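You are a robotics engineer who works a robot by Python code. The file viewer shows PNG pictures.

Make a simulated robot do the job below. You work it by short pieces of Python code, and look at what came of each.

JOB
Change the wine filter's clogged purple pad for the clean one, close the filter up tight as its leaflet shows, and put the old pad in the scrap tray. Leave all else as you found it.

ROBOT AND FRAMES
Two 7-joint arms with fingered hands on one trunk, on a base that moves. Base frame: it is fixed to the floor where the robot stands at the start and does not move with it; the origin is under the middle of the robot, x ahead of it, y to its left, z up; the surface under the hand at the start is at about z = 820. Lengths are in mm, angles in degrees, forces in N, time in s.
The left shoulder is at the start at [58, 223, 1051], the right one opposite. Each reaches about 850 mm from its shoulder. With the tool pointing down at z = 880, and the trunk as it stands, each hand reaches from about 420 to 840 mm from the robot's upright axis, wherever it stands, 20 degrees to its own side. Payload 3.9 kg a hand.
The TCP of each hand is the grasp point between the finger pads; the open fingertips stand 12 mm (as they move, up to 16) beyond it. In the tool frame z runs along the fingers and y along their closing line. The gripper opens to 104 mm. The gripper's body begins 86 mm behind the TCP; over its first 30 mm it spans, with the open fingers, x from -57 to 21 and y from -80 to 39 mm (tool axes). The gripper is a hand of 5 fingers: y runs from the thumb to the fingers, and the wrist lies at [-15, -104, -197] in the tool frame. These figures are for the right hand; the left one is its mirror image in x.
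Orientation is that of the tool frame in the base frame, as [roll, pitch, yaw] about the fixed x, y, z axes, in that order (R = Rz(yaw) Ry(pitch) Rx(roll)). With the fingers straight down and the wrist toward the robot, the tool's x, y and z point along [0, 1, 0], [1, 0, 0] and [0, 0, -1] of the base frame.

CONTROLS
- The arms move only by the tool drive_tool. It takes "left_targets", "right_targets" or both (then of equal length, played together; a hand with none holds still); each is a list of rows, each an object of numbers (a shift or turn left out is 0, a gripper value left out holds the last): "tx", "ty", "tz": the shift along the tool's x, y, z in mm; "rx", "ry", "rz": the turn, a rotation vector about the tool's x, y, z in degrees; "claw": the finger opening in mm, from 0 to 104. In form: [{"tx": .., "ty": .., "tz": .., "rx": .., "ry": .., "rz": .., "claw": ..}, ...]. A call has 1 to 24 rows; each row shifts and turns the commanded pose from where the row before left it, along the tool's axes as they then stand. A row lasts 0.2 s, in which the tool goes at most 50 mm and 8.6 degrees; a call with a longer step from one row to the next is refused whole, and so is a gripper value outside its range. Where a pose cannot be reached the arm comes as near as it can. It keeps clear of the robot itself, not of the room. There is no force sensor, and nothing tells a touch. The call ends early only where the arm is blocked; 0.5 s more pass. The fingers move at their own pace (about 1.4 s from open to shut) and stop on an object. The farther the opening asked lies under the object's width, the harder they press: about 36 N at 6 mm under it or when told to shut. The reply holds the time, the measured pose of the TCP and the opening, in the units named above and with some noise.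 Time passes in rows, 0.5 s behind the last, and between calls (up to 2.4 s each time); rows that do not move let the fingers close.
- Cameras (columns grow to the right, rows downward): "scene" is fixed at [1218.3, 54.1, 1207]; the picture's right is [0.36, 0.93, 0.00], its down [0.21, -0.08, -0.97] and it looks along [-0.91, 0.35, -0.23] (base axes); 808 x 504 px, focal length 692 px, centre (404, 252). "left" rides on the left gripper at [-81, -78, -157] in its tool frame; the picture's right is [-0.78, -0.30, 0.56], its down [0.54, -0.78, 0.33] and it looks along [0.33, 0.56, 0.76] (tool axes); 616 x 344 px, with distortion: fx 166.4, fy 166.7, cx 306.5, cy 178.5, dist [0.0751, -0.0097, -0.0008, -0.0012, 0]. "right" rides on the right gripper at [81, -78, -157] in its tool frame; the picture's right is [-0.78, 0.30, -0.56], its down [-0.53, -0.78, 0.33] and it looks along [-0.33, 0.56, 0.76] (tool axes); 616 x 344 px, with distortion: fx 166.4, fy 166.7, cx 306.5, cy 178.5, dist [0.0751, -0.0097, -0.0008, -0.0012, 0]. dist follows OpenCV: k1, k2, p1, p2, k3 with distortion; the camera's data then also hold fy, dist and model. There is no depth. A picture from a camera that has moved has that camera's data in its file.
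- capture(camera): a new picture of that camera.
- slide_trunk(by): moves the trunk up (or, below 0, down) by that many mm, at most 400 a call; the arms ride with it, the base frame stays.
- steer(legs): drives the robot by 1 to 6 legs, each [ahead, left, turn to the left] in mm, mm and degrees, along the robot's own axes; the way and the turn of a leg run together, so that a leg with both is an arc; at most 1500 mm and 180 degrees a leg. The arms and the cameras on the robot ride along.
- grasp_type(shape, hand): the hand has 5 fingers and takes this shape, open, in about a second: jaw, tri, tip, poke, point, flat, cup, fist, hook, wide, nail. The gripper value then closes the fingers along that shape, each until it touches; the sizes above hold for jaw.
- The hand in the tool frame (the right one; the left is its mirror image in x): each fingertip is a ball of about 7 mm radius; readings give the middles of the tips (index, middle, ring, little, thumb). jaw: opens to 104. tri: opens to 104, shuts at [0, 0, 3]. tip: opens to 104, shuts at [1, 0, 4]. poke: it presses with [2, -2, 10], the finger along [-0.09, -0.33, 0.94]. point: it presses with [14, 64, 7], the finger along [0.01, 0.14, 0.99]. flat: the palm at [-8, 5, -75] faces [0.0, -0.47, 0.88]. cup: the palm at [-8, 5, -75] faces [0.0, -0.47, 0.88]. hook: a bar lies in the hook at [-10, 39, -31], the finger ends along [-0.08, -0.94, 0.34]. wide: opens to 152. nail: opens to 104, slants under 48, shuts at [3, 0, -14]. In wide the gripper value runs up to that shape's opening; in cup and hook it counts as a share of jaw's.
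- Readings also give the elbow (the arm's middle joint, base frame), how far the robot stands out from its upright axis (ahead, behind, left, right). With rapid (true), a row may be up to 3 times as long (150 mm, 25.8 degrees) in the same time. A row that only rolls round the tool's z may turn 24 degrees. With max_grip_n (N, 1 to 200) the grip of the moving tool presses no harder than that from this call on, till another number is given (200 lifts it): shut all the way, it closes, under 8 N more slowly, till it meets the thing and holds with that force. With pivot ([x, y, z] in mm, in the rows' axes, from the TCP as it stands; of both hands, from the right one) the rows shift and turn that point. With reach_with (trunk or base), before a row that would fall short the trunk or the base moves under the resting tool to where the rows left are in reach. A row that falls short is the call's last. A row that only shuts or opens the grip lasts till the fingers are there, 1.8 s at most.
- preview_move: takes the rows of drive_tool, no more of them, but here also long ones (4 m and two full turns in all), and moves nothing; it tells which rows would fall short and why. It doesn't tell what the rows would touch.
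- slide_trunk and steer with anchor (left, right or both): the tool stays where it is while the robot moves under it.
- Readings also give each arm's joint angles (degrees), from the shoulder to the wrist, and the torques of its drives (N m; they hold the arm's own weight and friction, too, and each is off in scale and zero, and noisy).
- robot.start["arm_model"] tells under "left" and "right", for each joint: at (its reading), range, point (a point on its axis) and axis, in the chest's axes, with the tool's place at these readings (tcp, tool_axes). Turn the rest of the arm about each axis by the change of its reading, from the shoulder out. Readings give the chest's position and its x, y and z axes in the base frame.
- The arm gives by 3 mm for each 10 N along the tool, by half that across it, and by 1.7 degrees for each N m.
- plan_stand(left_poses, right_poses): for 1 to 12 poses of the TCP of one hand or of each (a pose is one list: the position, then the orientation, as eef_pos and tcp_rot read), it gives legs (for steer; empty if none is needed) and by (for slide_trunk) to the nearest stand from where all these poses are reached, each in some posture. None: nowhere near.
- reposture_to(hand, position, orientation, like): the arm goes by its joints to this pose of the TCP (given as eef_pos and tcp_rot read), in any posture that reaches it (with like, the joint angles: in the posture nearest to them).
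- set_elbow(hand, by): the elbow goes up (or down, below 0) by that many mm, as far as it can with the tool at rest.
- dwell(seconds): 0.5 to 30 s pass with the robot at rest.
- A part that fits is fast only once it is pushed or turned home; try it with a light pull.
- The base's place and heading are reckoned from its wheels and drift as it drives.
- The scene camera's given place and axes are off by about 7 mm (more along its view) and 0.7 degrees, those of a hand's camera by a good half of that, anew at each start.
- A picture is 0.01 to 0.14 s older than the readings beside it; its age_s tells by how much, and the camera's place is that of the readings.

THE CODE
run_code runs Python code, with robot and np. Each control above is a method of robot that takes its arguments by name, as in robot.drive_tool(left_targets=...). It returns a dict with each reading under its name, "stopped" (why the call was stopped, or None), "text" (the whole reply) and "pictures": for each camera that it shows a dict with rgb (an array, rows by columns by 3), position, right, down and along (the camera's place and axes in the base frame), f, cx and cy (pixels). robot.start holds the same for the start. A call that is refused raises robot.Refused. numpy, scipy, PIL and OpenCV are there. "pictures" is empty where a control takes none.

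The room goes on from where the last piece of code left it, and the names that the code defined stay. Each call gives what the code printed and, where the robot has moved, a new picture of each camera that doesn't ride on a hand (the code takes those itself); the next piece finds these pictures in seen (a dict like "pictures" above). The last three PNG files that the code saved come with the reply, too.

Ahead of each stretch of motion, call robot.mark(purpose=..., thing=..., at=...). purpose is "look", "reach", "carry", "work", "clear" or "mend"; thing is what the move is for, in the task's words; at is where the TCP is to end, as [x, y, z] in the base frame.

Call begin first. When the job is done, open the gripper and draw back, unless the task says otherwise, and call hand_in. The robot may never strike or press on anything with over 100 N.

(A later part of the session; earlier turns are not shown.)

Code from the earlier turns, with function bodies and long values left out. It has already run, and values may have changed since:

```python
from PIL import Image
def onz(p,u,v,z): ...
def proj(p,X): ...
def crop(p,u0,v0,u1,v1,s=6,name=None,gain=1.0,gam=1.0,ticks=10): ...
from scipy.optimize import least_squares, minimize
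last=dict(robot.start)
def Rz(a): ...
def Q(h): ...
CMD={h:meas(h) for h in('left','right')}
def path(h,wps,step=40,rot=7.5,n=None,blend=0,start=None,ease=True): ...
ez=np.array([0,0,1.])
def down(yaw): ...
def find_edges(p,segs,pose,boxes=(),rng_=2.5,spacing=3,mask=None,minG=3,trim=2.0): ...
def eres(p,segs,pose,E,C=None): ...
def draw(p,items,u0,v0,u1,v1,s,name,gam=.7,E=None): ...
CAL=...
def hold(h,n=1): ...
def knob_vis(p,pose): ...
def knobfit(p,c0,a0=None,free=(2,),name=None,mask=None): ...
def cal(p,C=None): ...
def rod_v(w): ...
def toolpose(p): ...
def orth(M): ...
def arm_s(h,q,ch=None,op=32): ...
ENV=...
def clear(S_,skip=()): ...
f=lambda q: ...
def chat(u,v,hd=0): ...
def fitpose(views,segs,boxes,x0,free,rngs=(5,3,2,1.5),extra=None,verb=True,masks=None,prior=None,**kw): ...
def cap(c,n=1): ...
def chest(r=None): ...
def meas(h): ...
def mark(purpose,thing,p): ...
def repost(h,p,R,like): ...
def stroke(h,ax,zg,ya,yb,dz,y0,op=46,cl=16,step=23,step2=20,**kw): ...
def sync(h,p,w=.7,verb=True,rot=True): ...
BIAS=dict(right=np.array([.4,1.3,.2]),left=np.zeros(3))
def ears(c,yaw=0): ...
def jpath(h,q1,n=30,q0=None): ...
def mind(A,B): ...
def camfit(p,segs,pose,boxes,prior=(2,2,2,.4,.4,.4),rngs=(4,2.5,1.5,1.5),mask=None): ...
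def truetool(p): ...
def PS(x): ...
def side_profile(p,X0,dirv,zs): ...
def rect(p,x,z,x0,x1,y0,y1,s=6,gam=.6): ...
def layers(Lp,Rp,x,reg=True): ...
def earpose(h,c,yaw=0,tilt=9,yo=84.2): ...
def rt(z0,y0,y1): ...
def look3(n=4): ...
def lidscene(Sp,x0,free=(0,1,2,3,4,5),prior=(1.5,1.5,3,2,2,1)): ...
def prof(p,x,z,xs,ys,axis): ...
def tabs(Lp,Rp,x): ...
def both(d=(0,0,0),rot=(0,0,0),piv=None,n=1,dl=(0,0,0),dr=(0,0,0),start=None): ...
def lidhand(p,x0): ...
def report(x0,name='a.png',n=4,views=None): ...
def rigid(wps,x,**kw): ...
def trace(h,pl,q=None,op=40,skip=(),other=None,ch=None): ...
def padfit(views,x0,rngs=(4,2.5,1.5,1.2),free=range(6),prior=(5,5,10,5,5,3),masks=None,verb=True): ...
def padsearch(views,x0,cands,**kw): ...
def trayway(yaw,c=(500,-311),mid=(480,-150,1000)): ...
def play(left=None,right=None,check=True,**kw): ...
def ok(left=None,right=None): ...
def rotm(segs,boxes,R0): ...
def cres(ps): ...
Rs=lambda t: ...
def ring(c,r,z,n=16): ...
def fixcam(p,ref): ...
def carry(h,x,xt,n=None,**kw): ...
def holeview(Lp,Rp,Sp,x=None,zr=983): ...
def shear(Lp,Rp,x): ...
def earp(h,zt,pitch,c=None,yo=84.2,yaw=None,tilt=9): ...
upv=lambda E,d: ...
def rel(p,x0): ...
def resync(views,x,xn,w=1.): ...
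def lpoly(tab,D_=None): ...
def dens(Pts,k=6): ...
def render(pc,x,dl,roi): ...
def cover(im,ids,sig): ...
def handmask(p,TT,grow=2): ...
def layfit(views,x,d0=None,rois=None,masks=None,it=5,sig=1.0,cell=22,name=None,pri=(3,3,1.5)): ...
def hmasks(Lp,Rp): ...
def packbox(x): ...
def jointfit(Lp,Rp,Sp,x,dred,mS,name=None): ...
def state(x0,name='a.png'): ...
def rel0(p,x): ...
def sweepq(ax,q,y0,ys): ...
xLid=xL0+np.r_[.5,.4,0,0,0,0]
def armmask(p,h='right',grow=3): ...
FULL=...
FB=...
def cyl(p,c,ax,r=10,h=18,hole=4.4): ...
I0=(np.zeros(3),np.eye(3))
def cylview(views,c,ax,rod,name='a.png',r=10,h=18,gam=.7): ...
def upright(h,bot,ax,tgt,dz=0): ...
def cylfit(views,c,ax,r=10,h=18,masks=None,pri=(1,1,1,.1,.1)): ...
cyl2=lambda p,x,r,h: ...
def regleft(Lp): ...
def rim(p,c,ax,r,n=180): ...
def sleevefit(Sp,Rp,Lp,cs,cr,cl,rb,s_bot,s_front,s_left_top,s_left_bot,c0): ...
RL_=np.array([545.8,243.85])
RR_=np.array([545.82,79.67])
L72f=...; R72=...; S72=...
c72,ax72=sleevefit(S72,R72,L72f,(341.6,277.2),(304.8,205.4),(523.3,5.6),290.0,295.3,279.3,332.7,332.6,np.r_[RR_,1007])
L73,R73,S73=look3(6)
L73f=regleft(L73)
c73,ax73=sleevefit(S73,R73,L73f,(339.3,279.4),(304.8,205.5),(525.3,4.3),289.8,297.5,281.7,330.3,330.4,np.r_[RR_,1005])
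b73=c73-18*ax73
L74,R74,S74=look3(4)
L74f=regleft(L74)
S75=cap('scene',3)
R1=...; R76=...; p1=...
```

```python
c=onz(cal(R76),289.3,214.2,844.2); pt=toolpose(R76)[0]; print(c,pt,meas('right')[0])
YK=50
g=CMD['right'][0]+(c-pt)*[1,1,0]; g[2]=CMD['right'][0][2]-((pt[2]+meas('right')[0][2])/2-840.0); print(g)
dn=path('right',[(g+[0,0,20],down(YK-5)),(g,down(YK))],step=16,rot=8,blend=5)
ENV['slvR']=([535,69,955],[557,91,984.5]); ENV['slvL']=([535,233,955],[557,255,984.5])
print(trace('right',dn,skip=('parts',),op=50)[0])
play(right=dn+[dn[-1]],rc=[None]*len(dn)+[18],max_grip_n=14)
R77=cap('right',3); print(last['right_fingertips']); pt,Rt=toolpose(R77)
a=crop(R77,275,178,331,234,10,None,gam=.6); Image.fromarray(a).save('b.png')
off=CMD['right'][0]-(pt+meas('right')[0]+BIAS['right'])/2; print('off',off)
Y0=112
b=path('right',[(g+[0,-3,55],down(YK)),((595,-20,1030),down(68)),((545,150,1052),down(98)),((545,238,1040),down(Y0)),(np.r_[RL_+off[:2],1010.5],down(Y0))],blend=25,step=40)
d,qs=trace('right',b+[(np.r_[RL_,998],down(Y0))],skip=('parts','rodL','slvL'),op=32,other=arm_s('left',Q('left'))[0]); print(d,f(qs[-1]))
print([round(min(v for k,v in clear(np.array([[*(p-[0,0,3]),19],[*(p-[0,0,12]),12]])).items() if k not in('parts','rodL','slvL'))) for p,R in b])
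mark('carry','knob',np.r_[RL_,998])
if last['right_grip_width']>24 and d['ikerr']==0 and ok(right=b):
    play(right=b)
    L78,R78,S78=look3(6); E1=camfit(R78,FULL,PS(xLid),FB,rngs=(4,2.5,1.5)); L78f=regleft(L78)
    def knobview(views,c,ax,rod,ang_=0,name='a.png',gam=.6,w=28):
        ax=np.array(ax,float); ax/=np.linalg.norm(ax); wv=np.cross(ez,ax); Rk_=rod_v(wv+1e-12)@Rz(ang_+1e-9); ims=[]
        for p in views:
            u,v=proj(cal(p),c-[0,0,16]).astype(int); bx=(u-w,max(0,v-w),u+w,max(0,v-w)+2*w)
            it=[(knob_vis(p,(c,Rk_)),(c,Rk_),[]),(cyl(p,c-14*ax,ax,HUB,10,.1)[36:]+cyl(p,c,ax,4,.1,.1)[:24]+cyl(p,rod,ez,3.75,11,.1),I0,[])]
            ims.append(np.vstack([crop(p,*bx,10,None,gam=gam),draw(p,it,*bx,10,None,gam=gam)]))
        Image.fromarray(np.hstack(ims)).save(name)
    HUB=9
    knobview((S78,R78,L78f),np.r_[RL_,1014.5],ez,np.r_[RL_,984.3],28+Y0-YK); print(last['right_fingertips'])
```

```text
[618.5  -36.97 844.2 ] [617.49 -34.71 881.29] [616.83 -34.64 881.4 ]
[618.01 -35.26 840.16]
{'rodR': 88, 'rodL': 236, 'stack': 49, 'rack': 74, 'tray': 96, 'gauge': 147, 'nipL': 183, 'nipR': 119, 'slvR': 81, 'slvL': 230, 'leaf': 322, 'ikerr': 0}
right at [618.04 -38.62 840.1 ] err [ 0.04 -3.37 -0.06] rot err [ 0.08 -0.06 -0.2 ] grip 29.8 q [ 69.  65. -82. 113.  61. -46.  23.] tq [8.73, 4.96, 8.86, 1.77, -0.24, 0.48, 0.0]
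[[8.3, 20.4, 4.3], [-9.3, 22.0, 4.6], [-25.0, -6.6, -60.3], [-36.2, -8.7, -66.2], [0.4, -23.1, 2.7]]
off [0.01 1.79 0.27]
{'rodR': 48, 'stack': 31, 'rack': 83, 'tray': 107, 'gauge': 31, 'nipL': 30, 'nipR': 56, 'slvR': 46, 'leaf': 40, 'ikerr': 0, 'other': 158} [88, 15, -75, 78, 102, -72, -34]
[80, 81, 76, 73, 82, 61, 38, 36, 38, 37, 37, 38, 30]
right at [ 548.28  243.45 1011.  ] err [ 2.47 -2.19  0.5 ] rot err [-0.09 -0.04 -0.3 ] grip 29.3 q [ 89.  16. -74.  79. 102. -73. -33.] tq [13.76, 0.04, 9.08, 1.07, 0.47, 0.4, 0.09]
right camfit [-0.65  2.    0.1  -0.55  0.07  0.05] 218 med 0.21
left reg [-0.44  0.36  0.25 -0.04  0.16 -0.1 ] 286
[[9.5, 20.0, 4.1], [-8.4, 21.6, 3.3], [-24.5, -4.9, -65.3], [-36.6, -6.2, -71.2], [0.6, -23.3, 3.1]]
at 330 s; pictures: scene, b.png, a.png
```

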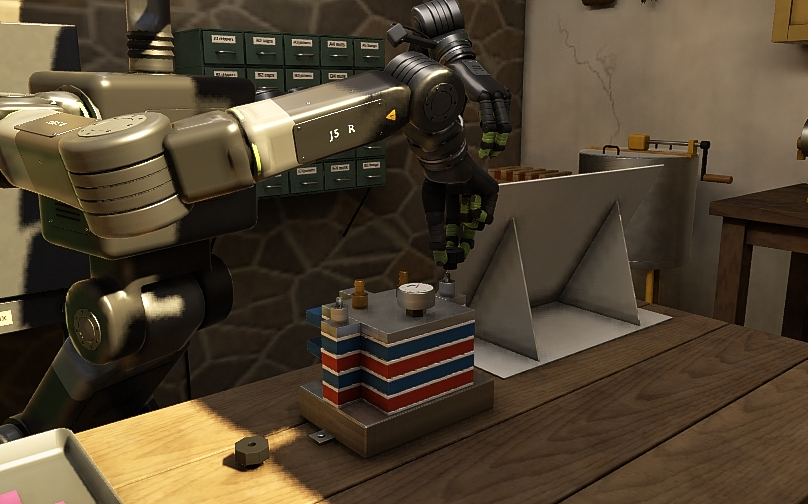

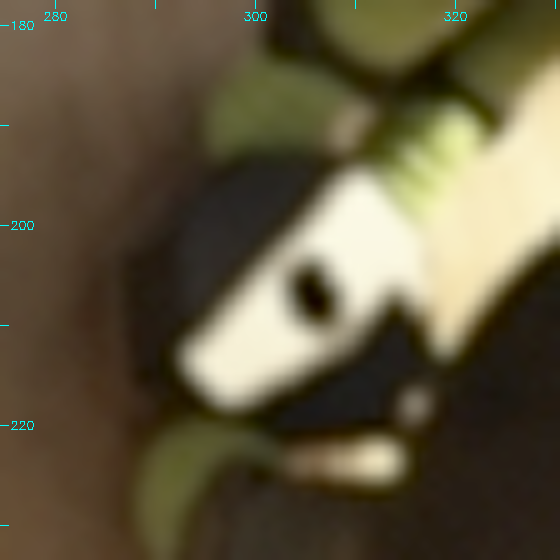

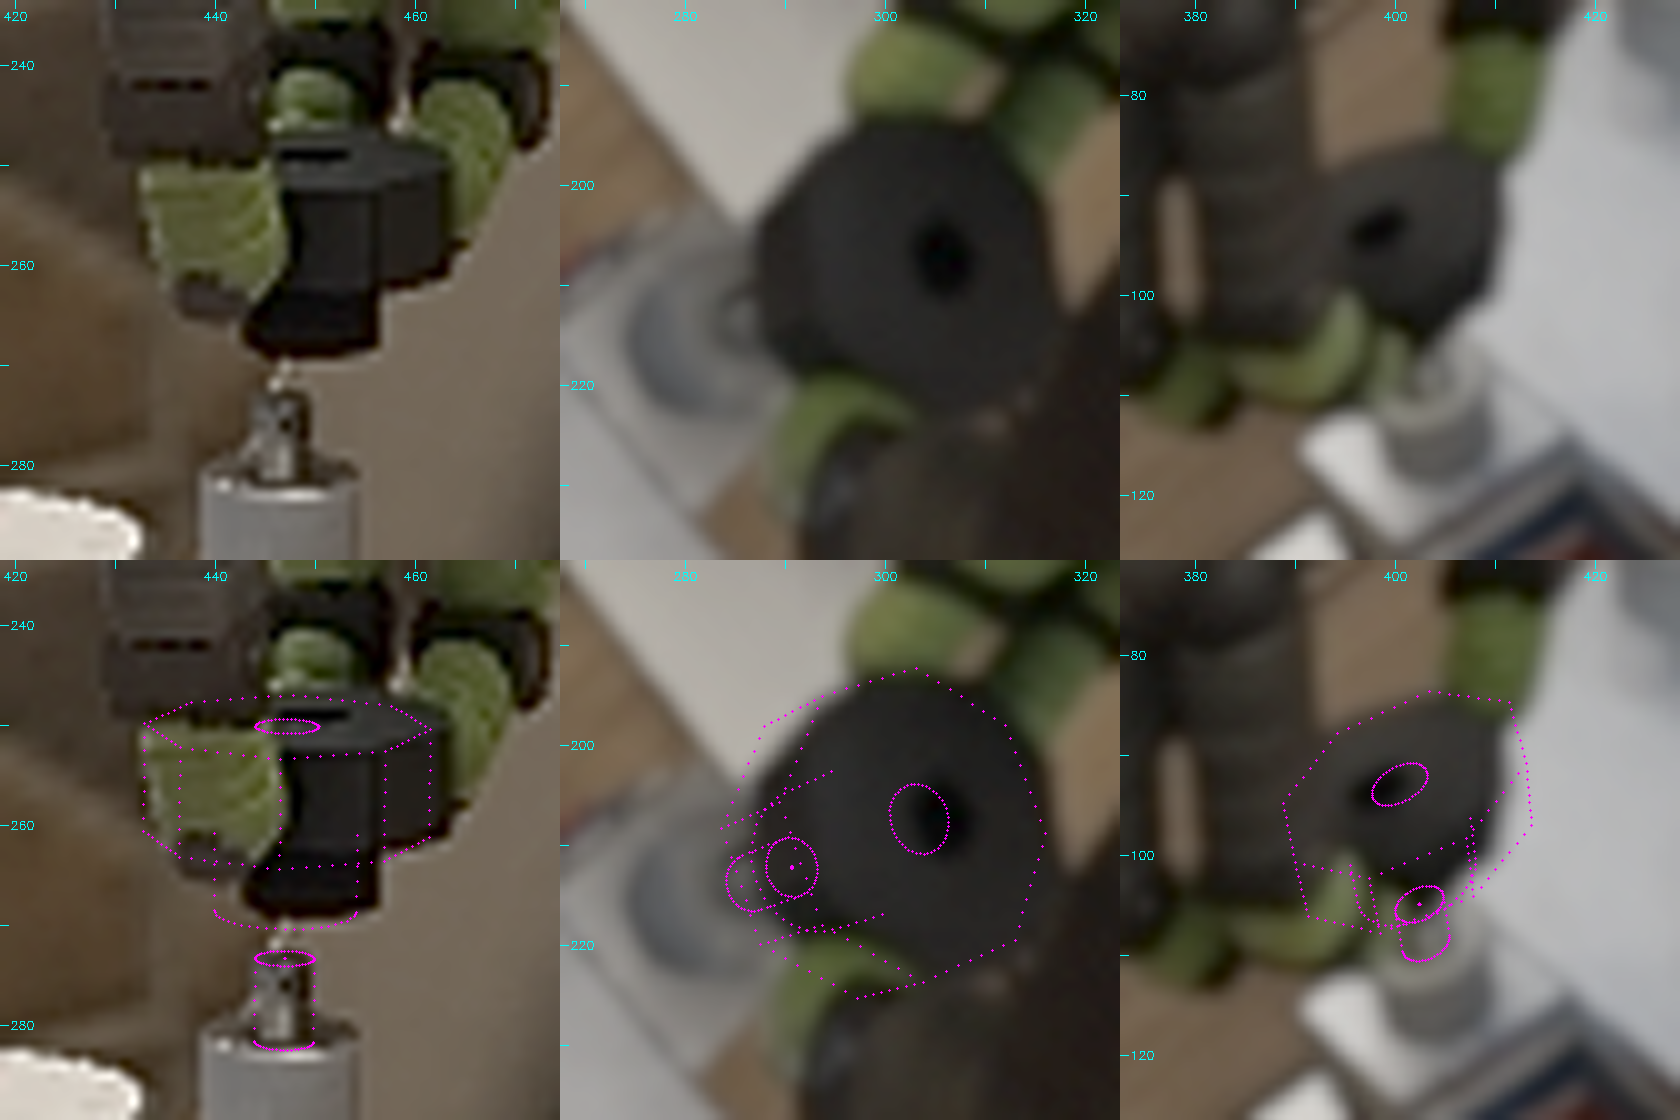

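```python
def knobpose(Sp,Rp,Lp,cs,cr,cl,hubx,hub_bot,front,c0):
    def f_(x):
        c=x[:3]; ax=np.r_[x[3:],1]; ax/=np.linalg.norm(ax); b=c-24*ax
        o=[(proj(cal(Sp),c)-cs)/.3,(proj(cal(Rp),c)-cr)/.4,[(proj(cal(Sp),b)[0]-hubx)/.2,(rim(Sp,b,ax,8.7)[:,1].max()-hub_bot)/.4,(rim(Sp,c,ax,17.3)[:,1].max()-front)/.35]]
        if cl is not None: o.append((proj(cal(Lp),c)-cl)/.5)
        return np.concatenate(o)
    s=least_squares(f_,np.r_[c0,0,0]); ax=np.r_[s.x[3:],1]; ax/=np.linalg.norm(ax); print('top',s.x[:3],'ax',ax.round(3),'bottom',s.x[:3]-24*ax,'res',s.fun.round(1)); return s.x[:3],ax
c78,ax78=knobpose(S78,R78,L78f,(449.8,249.0),(305.8,207.2),(398.1,93.5),449.7,269.2,252.3,np.r_[RL_,1015])
p1,R1=upright('right',c78-24*ax78,(ax78+ez)/2,np.r_[RL_,986.8])
play(right=path('right',[(p1,R1)],n=2))
L79,R79,S79=look3(6); E1=camfit(R79,FULL,PS(xLid),FB,rngs=(4,2.5,1.5)); L79f=regleft(L79); HUB=8.7
knobview((S79,R79,L79f),np.r_[RL_,1010.8],ez,np.r_[RL_,984.3],28+Y0-YK-10)
```

```text
top [ 547.5   246.42 1015.7 ] ax [-0.01 -0.01  1.  ] bottom [547.76 246.6  991.7 ] res [-0.5  0.6  1.  -0.7  0.   0.4 -0.1  0.3 -0.8]
right at [ 544.05  240.53 1007.  ] err [ 0.09 -2.43  1.39] rot err [-0.39 -0.12  0.1 ] grip 29.3 q [ 88.  16. -74.  80. 103. -73. -33.] tq [13.14, -0.52, 9.43, 0.65, 0.51, 0.4, 0.02]
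right camfit [-3.89  4.45 -4.29 -1.16 -0.95 -0.35] 217 med 0.17
left reg [-0.43  0.29  0.2  -0.06  0.15 -0.13] 293
at 331 s; pictures: scene, a.png
```

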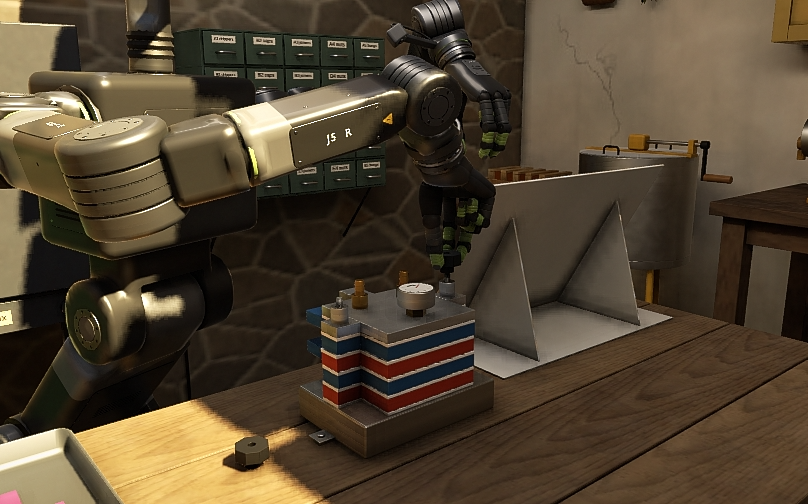

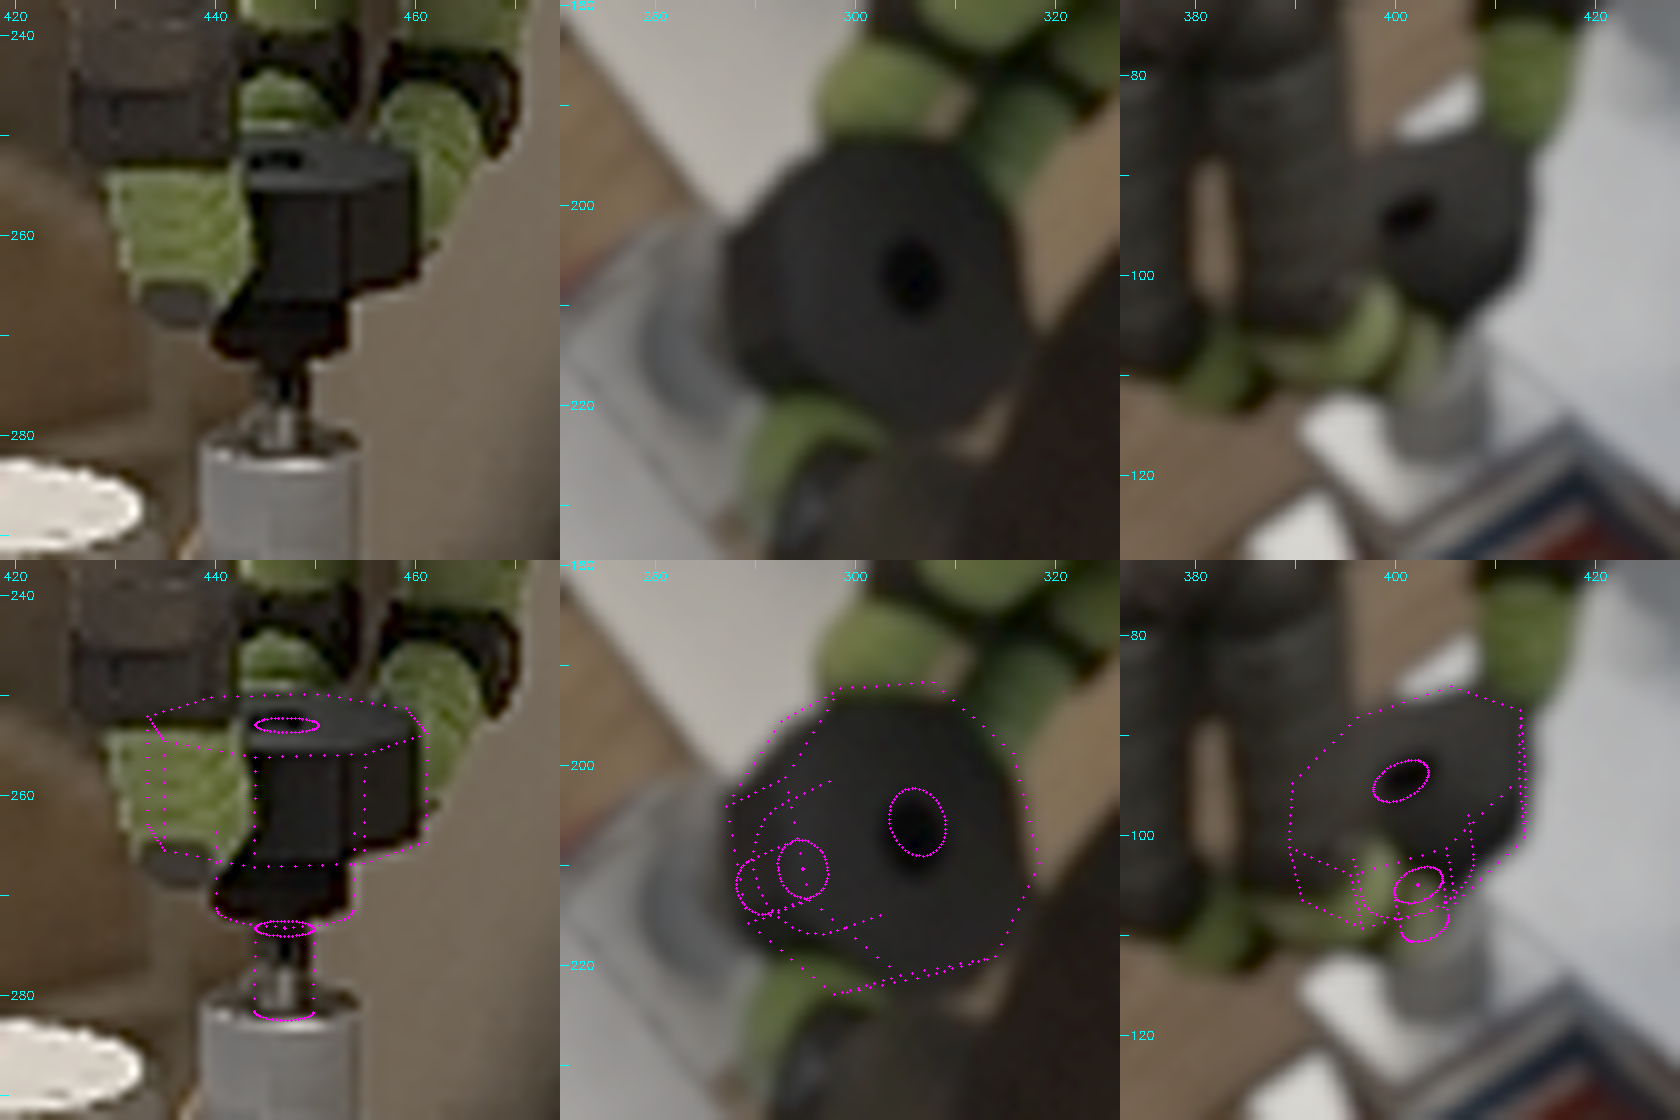

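```python
c79,ax79=knobpose(S79,R79,L79f,(446.1,252.5),(305.8,207.2),(400.9,94.0),446.5,272.5,255.3,np.r_[RL_,1011])
b79=c79-24*ax79; p1,R1=CMD['right']; p1=p1+np.r_[(RL_-b79[:2])*.6,-.8]
dzk=b79[2]-.8-977.6; print(dzk)
play(right=[(p1,R1)]+[(p1-[0,0,z],R1) for z in np.linspace(0,dzk,7)[1:]])
L80,R80,S80=look3(6); E1=camfit(R80,FULL,PS(xLid),FB,rngs=(4,2.5,1.5)); L80f=regleft(L80)
knobview((S80,R80,L80f),np.r_[RL_,1002.6],ez,np.r_[RL_,984.3],28+Y0-YK-13); print(last['right_fingertips'])
```

```text
top [ 546.12  241.95 1011.68] ax [-0.05  0.01  1.  ] bottom [547.22 241.67 987.71] res [ 0.5  0.4  0.4 -1.1  0.   0.7 -0.1  1.3 -1.4]
9.305126484098196
right at [ 542.02  242.36 1001.5 ] err [-1.08 -1.91  5.99] rot err [ 0.02 -0.07  0.2 ] grip 29.9 q [ 88.  16. -74.  80. 102. -72. -33.] tq [9.61, 0.6, 3.54, -0.06, -0.61, -0.04, 0.05]
right camfit [-0.07  2.55  0.24 -0.57  0.15  0.07] 208 med 0.24
left reg [-0.39  0.99 -0.1  -0.06  0.06 -0.09] 284
[[9.5, 20.0, 4.1], [-8.4, 21.6, 3.3], [-24.5, -4.9, -65.3], [-36.6, -6.2, -71.2], [0.6, -23.3, 3.1]]
at 332 s; pictures: scene, a.png
```

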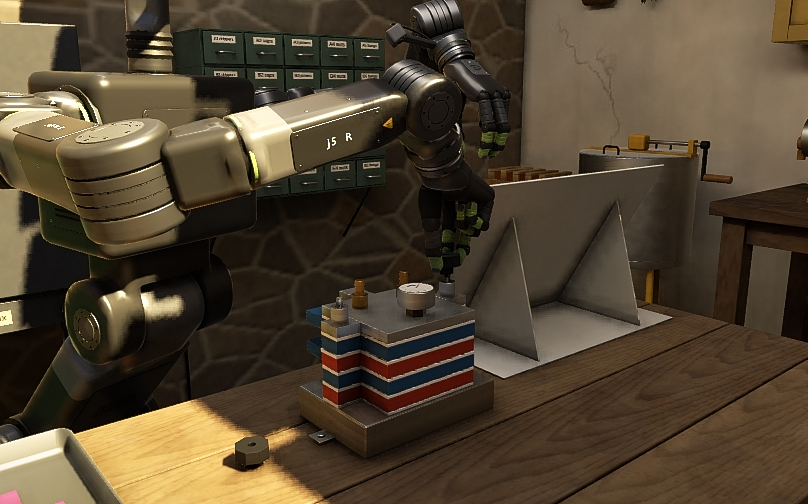

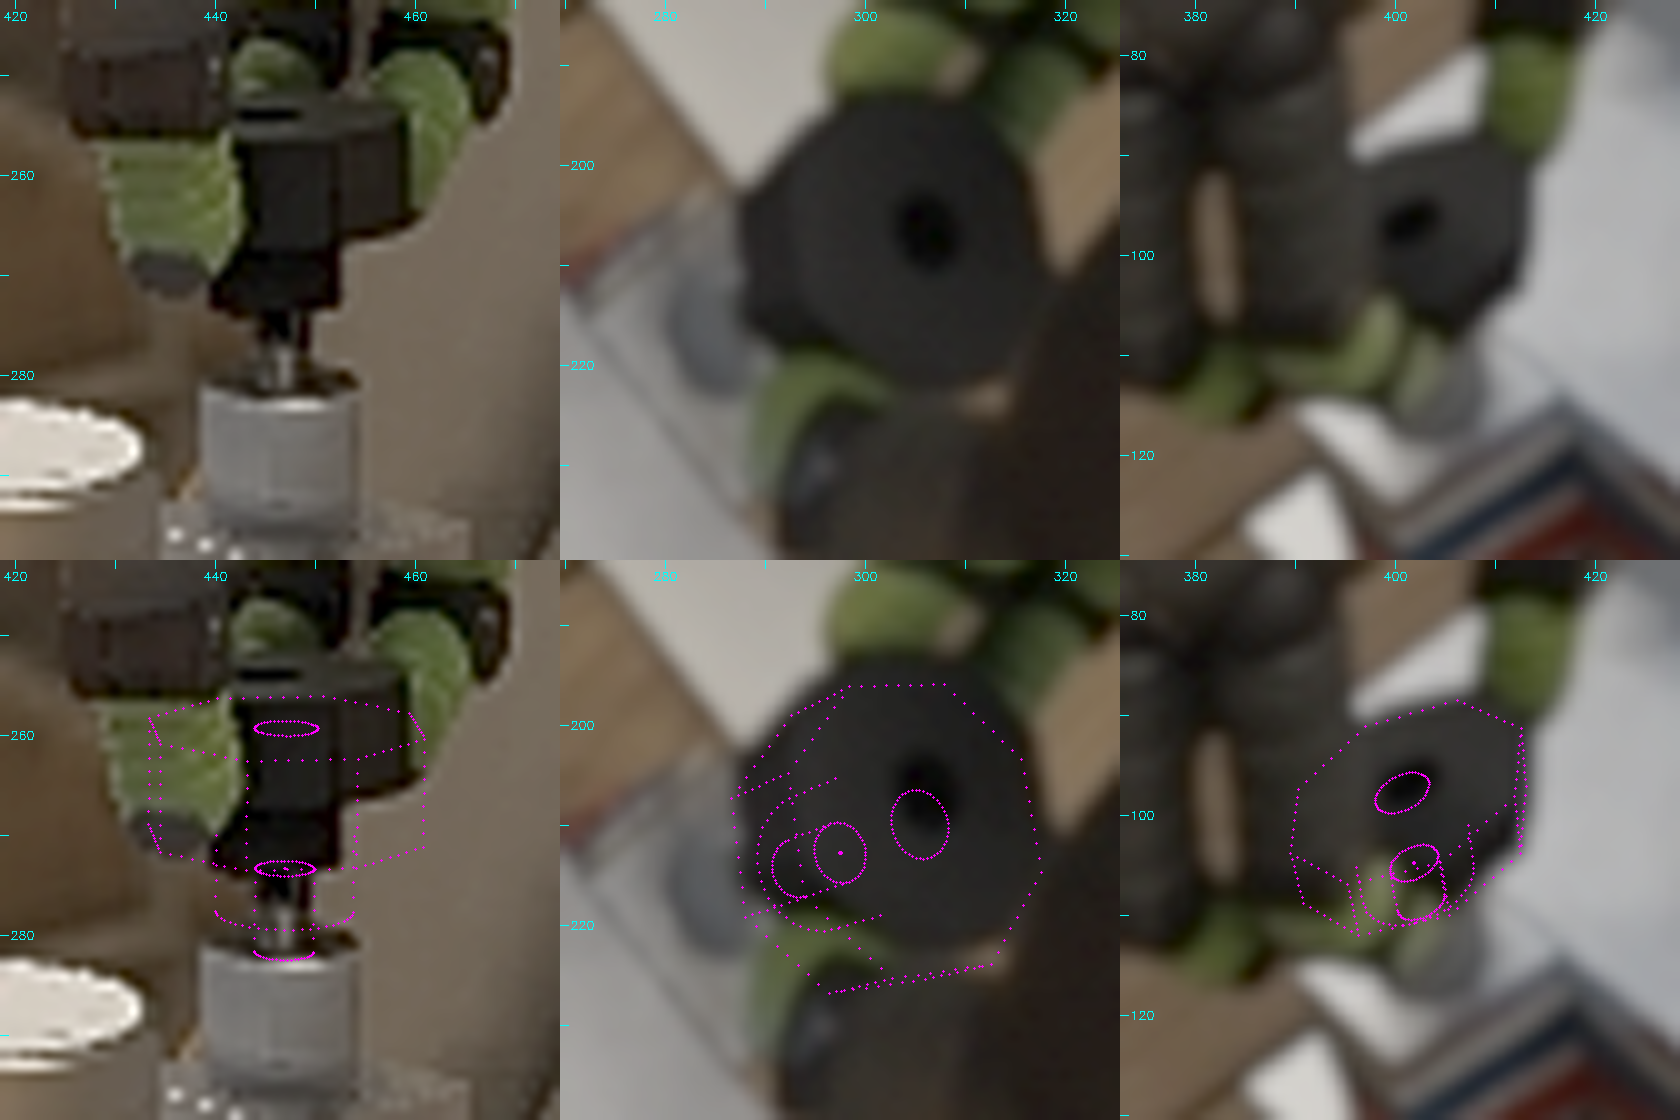

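```python
def regright(p,b0=(0,2.2,0,-.55,.1,0),name=None):
    best=None; b0=np.array(b0,float)
    for d in([0,0,0],[1.5,0,0],[-1.5,0,0],[0,1.5,0],[0,-1.5,0]):
        CAL[id(p)]=b0+np.r_[d,0,0,0]
        for rg_ in(2.5,1.6,1.2):
            E=find_edges(p,FULL,PS(xLid),FB,rng_=rg_,spacing=2)
            def f_(y):
                C=dict(CAL);C[id(p)]=y; return np.r_[eres(p,FULL,PS(xLid),E,C),.5*(y-b0)/np.array([1,1,1,.12,.12,.12])]
            s=least_squares(f_,CAL[id(p)],loss='cauchy',f_scale=.4); CAL[id(p)]=s.x
        sc=np.sum(np.exp(-s.fun**2/.2))
        if best is None or sc>best[0]: best=(sc,s.x.copy(),E)
    CAL[id(p)]=best[1]; print('right reg',best[1],round(best[0]),'tool',truetool(p)[0])
    if name: draw(p,[(FULL,PS(xLid),FB)],200,150,420,344,5,name,gam=.7,E=best[2])
for p in(R78,R79,R80): regright(p,name='b.png')
c78,ax78=knobpose(S78,R78,L78f,(449.8,249.0),(305.8,207.2),(398.1,93.5),449.7,269.2,252.3,np.r_[RL_,1015])
c79,ax79=knobpose(S79,R79,L79f,(446.1,252.5),(305.8,207.2),(401.3,94.0),446.5,272.5,255.3,np.r_[RL_,1011])
c80,ax80=knobpose(S80,R80,L80f,(445.4,253.9),(306.2,206.4),(401.4,96.6),445.8,274.1,256.3,np.r_[RL_,1011])
draw(R80,[(cyl(R80,np.r_[RL_,973.4],ez),I0,[])],260,190,310,240,14,'a.png',gam=.7);
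```

```text
right reg [-0.55  2.1   0.13 -0.57  0.09  0.03] 220 tool [ 546.59  245.27 1010.73]
right reg [-1.11  1.58 -1.52 -0.43  0.02 -0.09] 207 tool [ 544.74  241.33 1006.48]
right reg [-0.12  2.57  0.23 -0.57  0.14  0.05] 211 tool [ 541.79  242.95 1002.27]
top [ 547.52  246.4  1015.71] ax [-0.01 -0.01  1.  ] bottom [547.78 246.58 991.71] res [-0.5  0.6  1.  -0.8  0.   0.5 -0.1  0.3 -0.9]
top [ 545.55  242.19 1011.58] ax [-0.05  0.    1.  ] bottom [546.75 242.1  987.61] res [-0.   0.3  0.6 -0.7  0.   0.6 -0.1  0.6 -0.8]
top [ 542.09  244.   1008.73] ax [-0.08  0.02  1.  ] bottom [544.02 243.43 984.81] res [-0.4  0.6  0.8 -0.4 -0.  -0.2  0.   0.3 -0.3]
at 332 s; pictures: b.png, a.png
```

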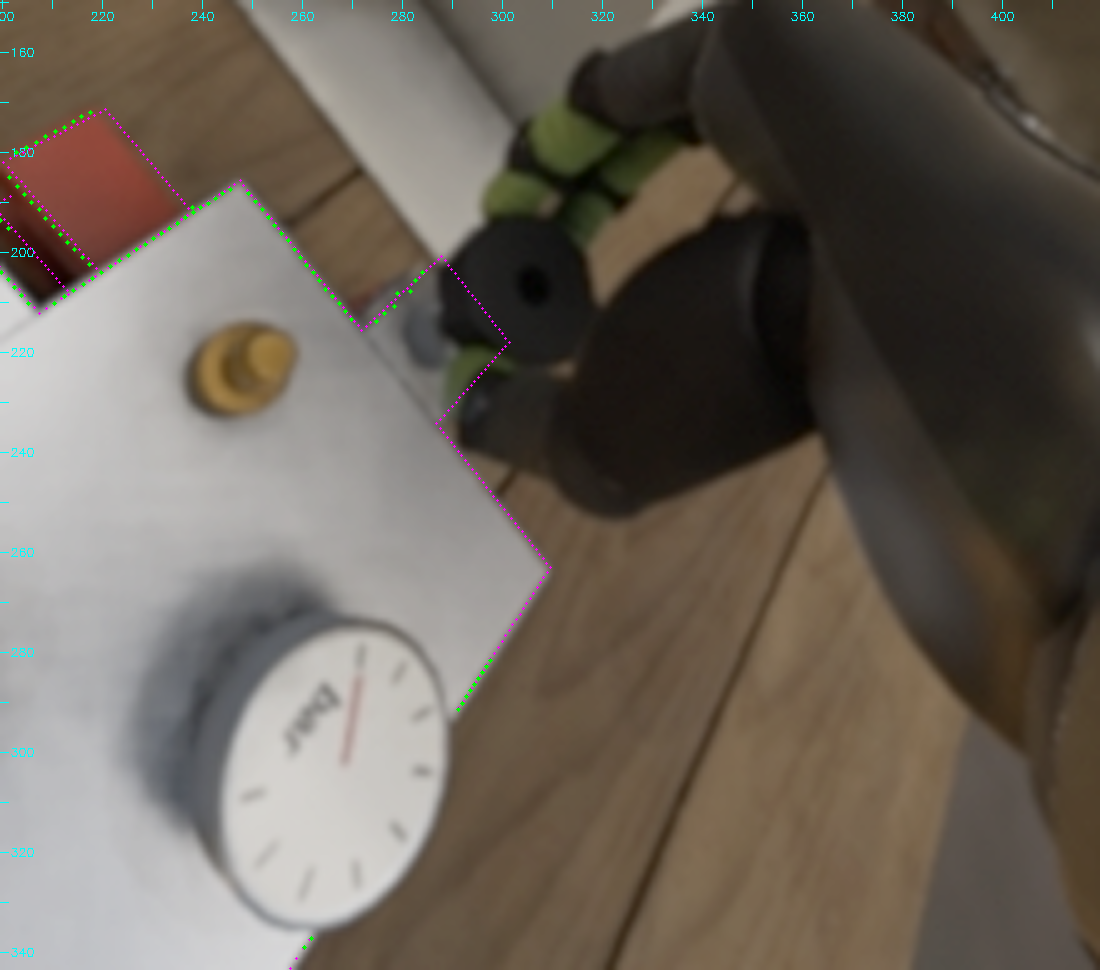

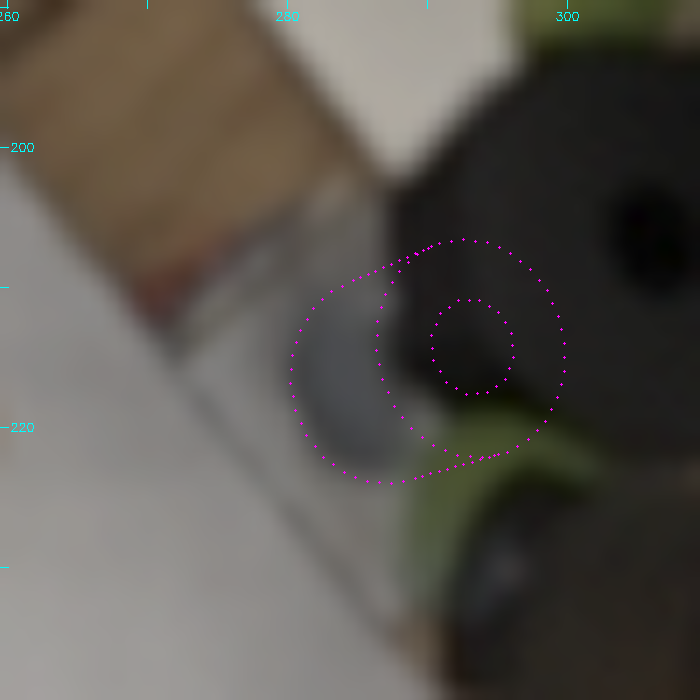

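```python
mark('mend','knob',np.r_[RL_,998])
p1,R1=CMD['right']
play(right=[(p1+[0,0,5],R1),(p1+[1.6,.4,7.6],R1)])
L81,R81,S81=look3(8); regright(R81); L81f=regleft(L81)
knobview((S81,R81,L81f),np.r_[RL_,1010],ez,np.r_[RL_,984.8],28+Y0-YK-13,w=24)
```

```text
right at [ 544.93  242.24 1003.1 ] err [ 0.23 -2.43 -0.01] rot err [-0.34  0.01  0.2 ] grip 29.5 q [ 88.  16. -74.  79. 102. -73. -33.] tq [13.75, 0.63, 9.8, 1.57, 0.38, 0.51, 0.06]
right reg [-0.19  3.7  -1.15 -0.53  0.03  0.02] 212 tool [ 544.54  242.72 1003.03]
left reg [-0.64  0.28  1.09 -0.02  0.07 -0.04] 287
at 333 s; pictures: scene, a.png
```

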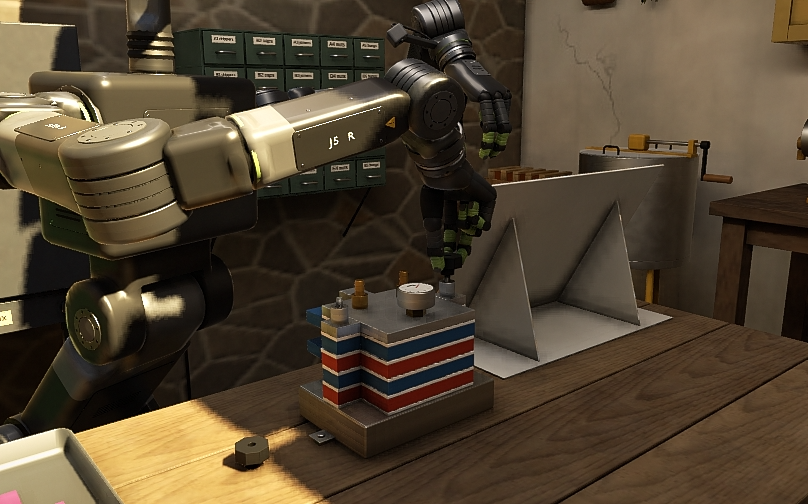

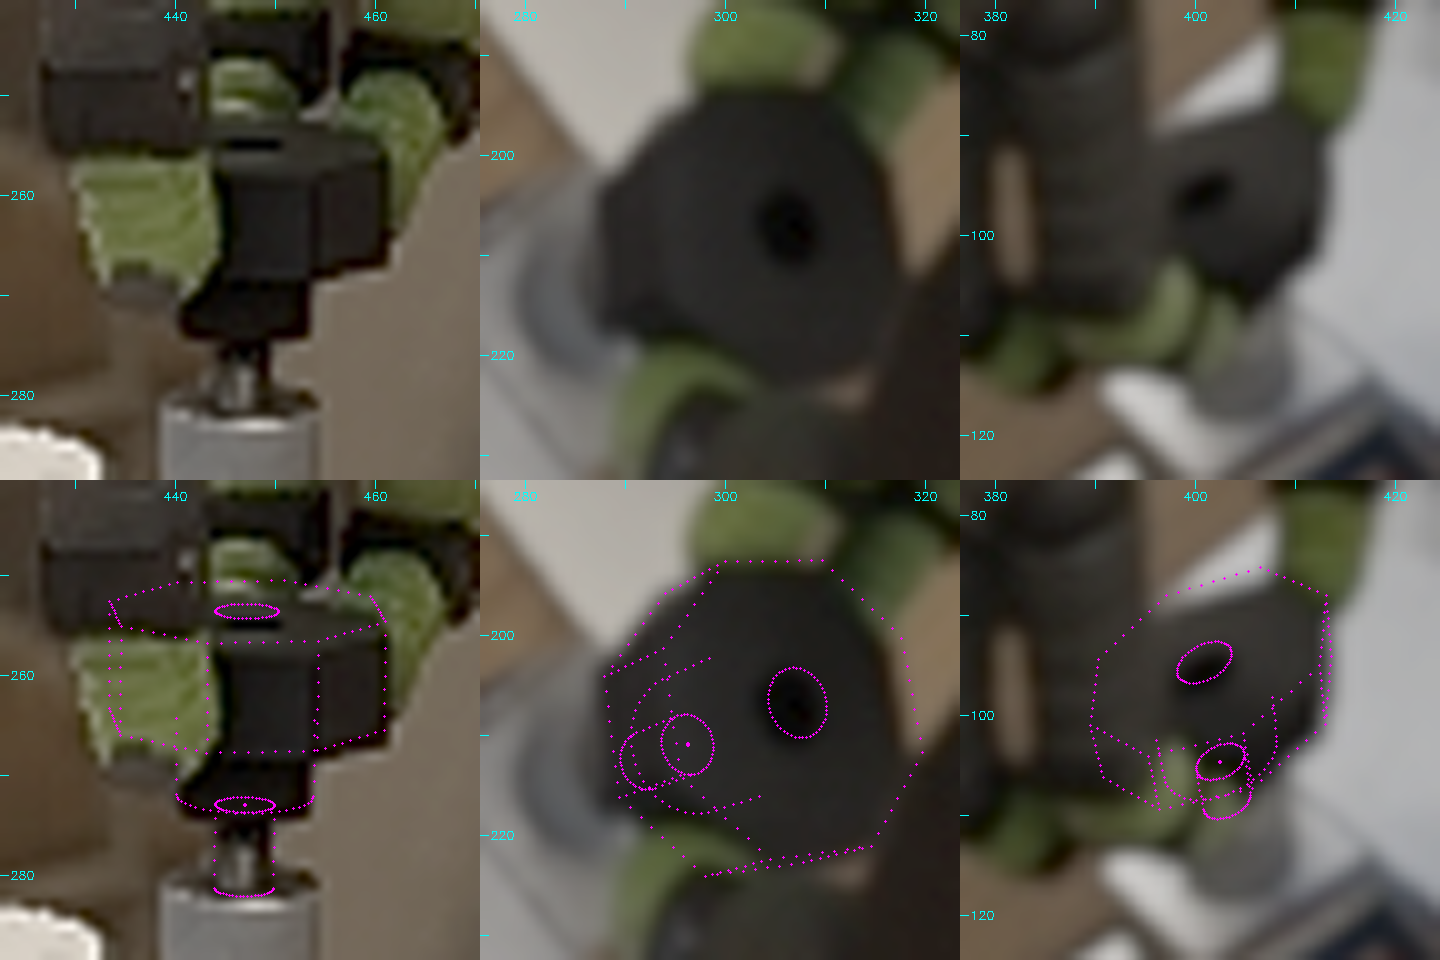

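```python
c81,ax81=knobpose(S81,R81,L81f,(447.4,255.0),(306.1,207.1),(400.9,95.7),446.95,274.5,257.6,np.r_[RL_,1009])
b81=c81-24*ax81
if np.linalg.norm(b81[:2]-RL_)<1.0:
    p1,R1=CMD['right']
    play(right=[(p1-[0,0,z],R1) for z in(1,2,3,4)])
    L82,R82,S82=look3(6); regright(R82); L82f=regleft(L82)
    knobview((S82,R82,L82f),np.r_[RL_,1004.5],ez,np.r_[RL_,984.8],28+Y0-YK-13,w=24)
```

```text
top [ 545.72  244.   1008.28] ax [-0.03  0.04  1.  ] bottom [546.53 243.11 984.31] res [-0.6 -0.2  1.  -0.4 -0.   1.3 -0.2  0.2 -0.3]
at 333 s; pictures: none, as the robot has not moved
```

```python
p1,R1=CMD['right']; p1=p1+[-.3,.3,0]
play(right=[(p1-[0,0,z],R1) for z in(.5,1.5,2.7,4)])
L82,R82,S82=look3(6); regright(R82); L82f=regleft(L82)
knobview((S82,R82,L82f),np.r_[RL_,1004.5],ez,np.r_[RL_,984.8],28+Y0-YK-13,w=24)
```

```text
right at [543.82 243.34 999.3 ] err [-0.58 -1.62  0.19] rot err [-0.34  0.01  0.2 ] grip 29.2 q [ 88.  16. -74.  79. 102. -73. -33.] tq [13.02, -0.42, 9.02, 1.46, 0.48, 0.56, -0.02]
right reg [-3.08  4.3  -2.74 -1.34 -0.7  -0.24] 232 tool [ 544.22  242.09 1001.39]
left reg [-0.43  0.28  0.59 -0.05  0.12 -0.11] 284
at 334 s; pictures: scene, a.png
```

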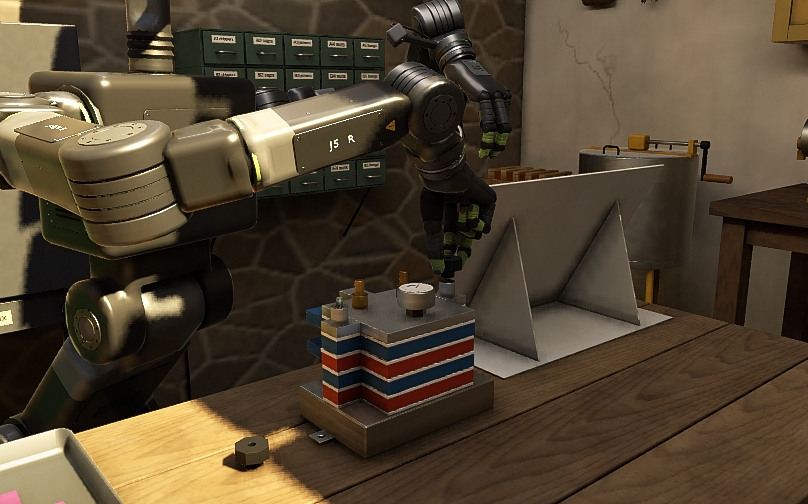

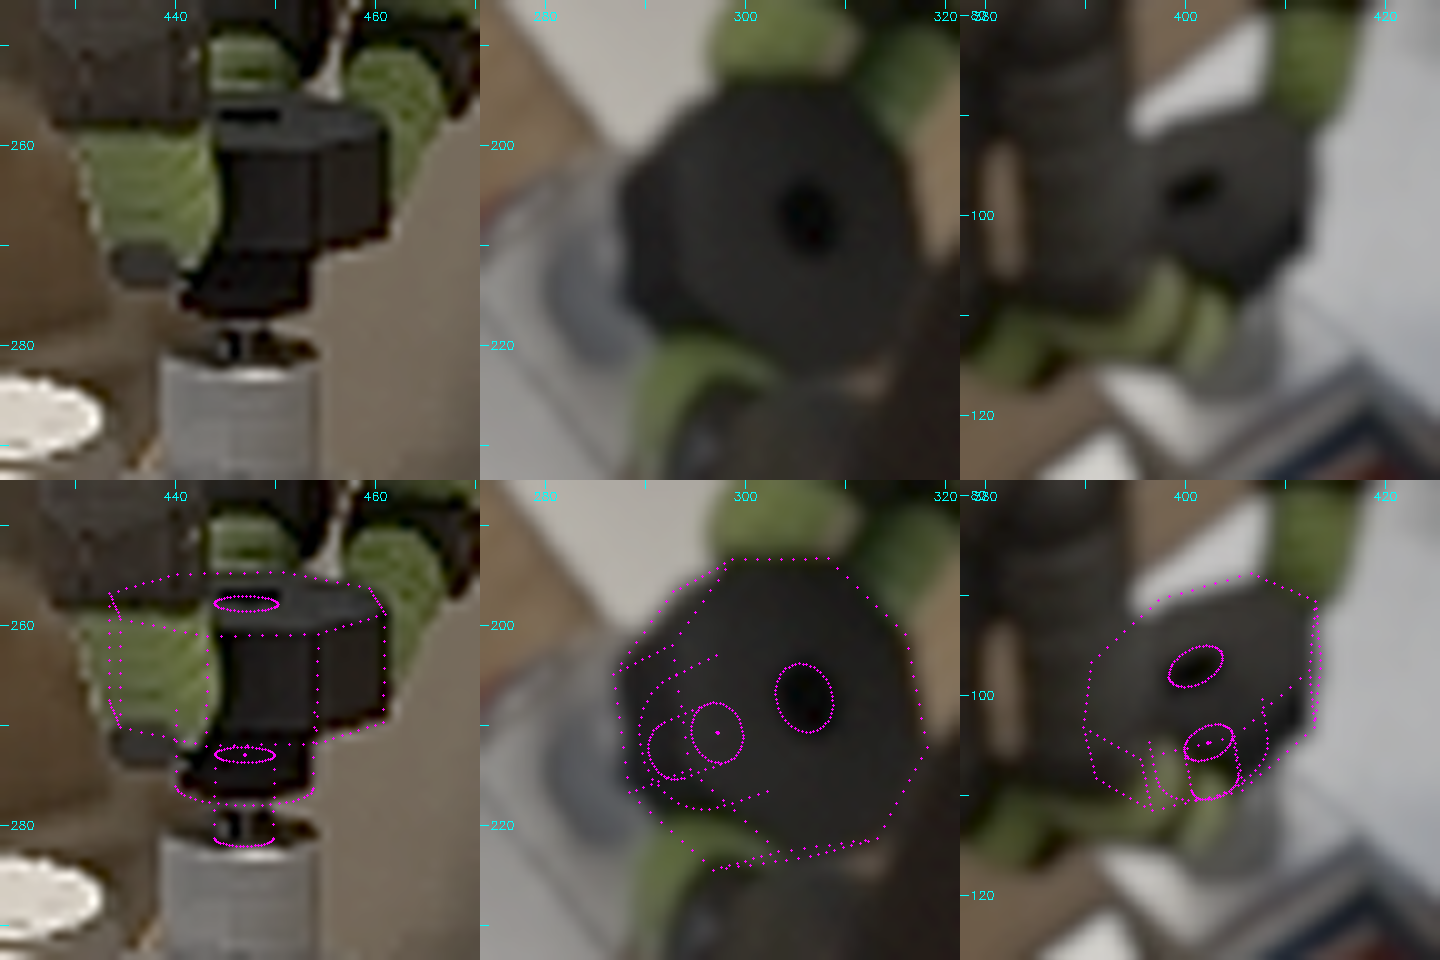

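```python
def screw(h,axc,k,y0,y1,z0,z1,step=18):
    n=int(np.ceil(abs(y1-y0)/step))+1; w=np.ones(n); w[0]=w[-1]=.5; t=np.cumsum(w)/w.sum()
    return [(np.r_[axc,z0+(z1-z0)*x]-down(y0+(y1-y0)*x)@np.r_[k,0],down(y0+(y1-y0)*x)) for x in t]
p1,R1=CMD['right']; kk=np.array([-1.6,.4]); axc=(p1+R1@np.r_[kk,0])[:2]; print(axc)
mark('work','knob',np.r_[RL_,994])
z0=p1[2]-4.0
a=[(np.r_[p1[:2],p1[2]-2],R1),(np.r_[p1[:2],z0],down(Y0))]; b=screw('right',axc,kk,Y0,-66,z0,z0-.7,step=16)
d,qs=trace('right',a+b,skip=('parts','rodL','slvL'),op=32,other=arm_s('left',Q('left'))[0]); print(d,f(qs[-1]))
if ok(right=a+b):
    play(right=a); S83a=cap('scene',4)
    play(right=b); S83=cap('scene',6); R83=cap('right',3)
    def kcrop(Ss,ax,name='a.png'):
        u,v=proj(cal(Ss[0]),np.r_[ax,985]).astype(int); Image.fromarray(np.hstack([draw(S_,[(cyl(S_,np.r_[ax,997.35],ez,17.3,14,4)+cyl(S_,np.r_[ax,973.3],ez,10,18,.1),I0,[])],u-22,v-30,u+22,v+26,12,None,gam=.55) for S_ in Ss])).save(name)
    kcrop([S82,S83a,S83],RL_); crop(R83,275,178,331,234,10,'b.png',gam=.6)
```

```text
[545.74 245.93]
{'rodR': 113, 'stack': 28, 'rack': 292, 'tray': 226, 'gauge': 22, 'nipL': 17, 'nipR': 70, 'slvR': 107, 'leaf': 27, 'ikerr': 0, 'other': 49} [108, -18, -107, 53, 96, -114, 148]
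right at [545.22 242.78 997.  ] err [ 0.81 -2.19  1.89] rot err [-0.13  0.06  0.1 ] grip 29.2 q [ 87.  16. -74.  80. 102. -72. -33.] tq [12.55, -0.18, 8.19, 1.41, 0.34, 0.39, 0.02]
right at [547.46 243.83 994.3 ] err [ 0.42 -3.12 -0.11] rot err [-0.09 -0.04 -0.  ] grip 28.6 q [ 106.  -16. -104.   55.   93. -116.  149.] tq [10.43, 1.97, 5.25, -2.41, -0.18, 0.13, 0.1]
at 338 s; pictures: scene, a.png, b.png
```

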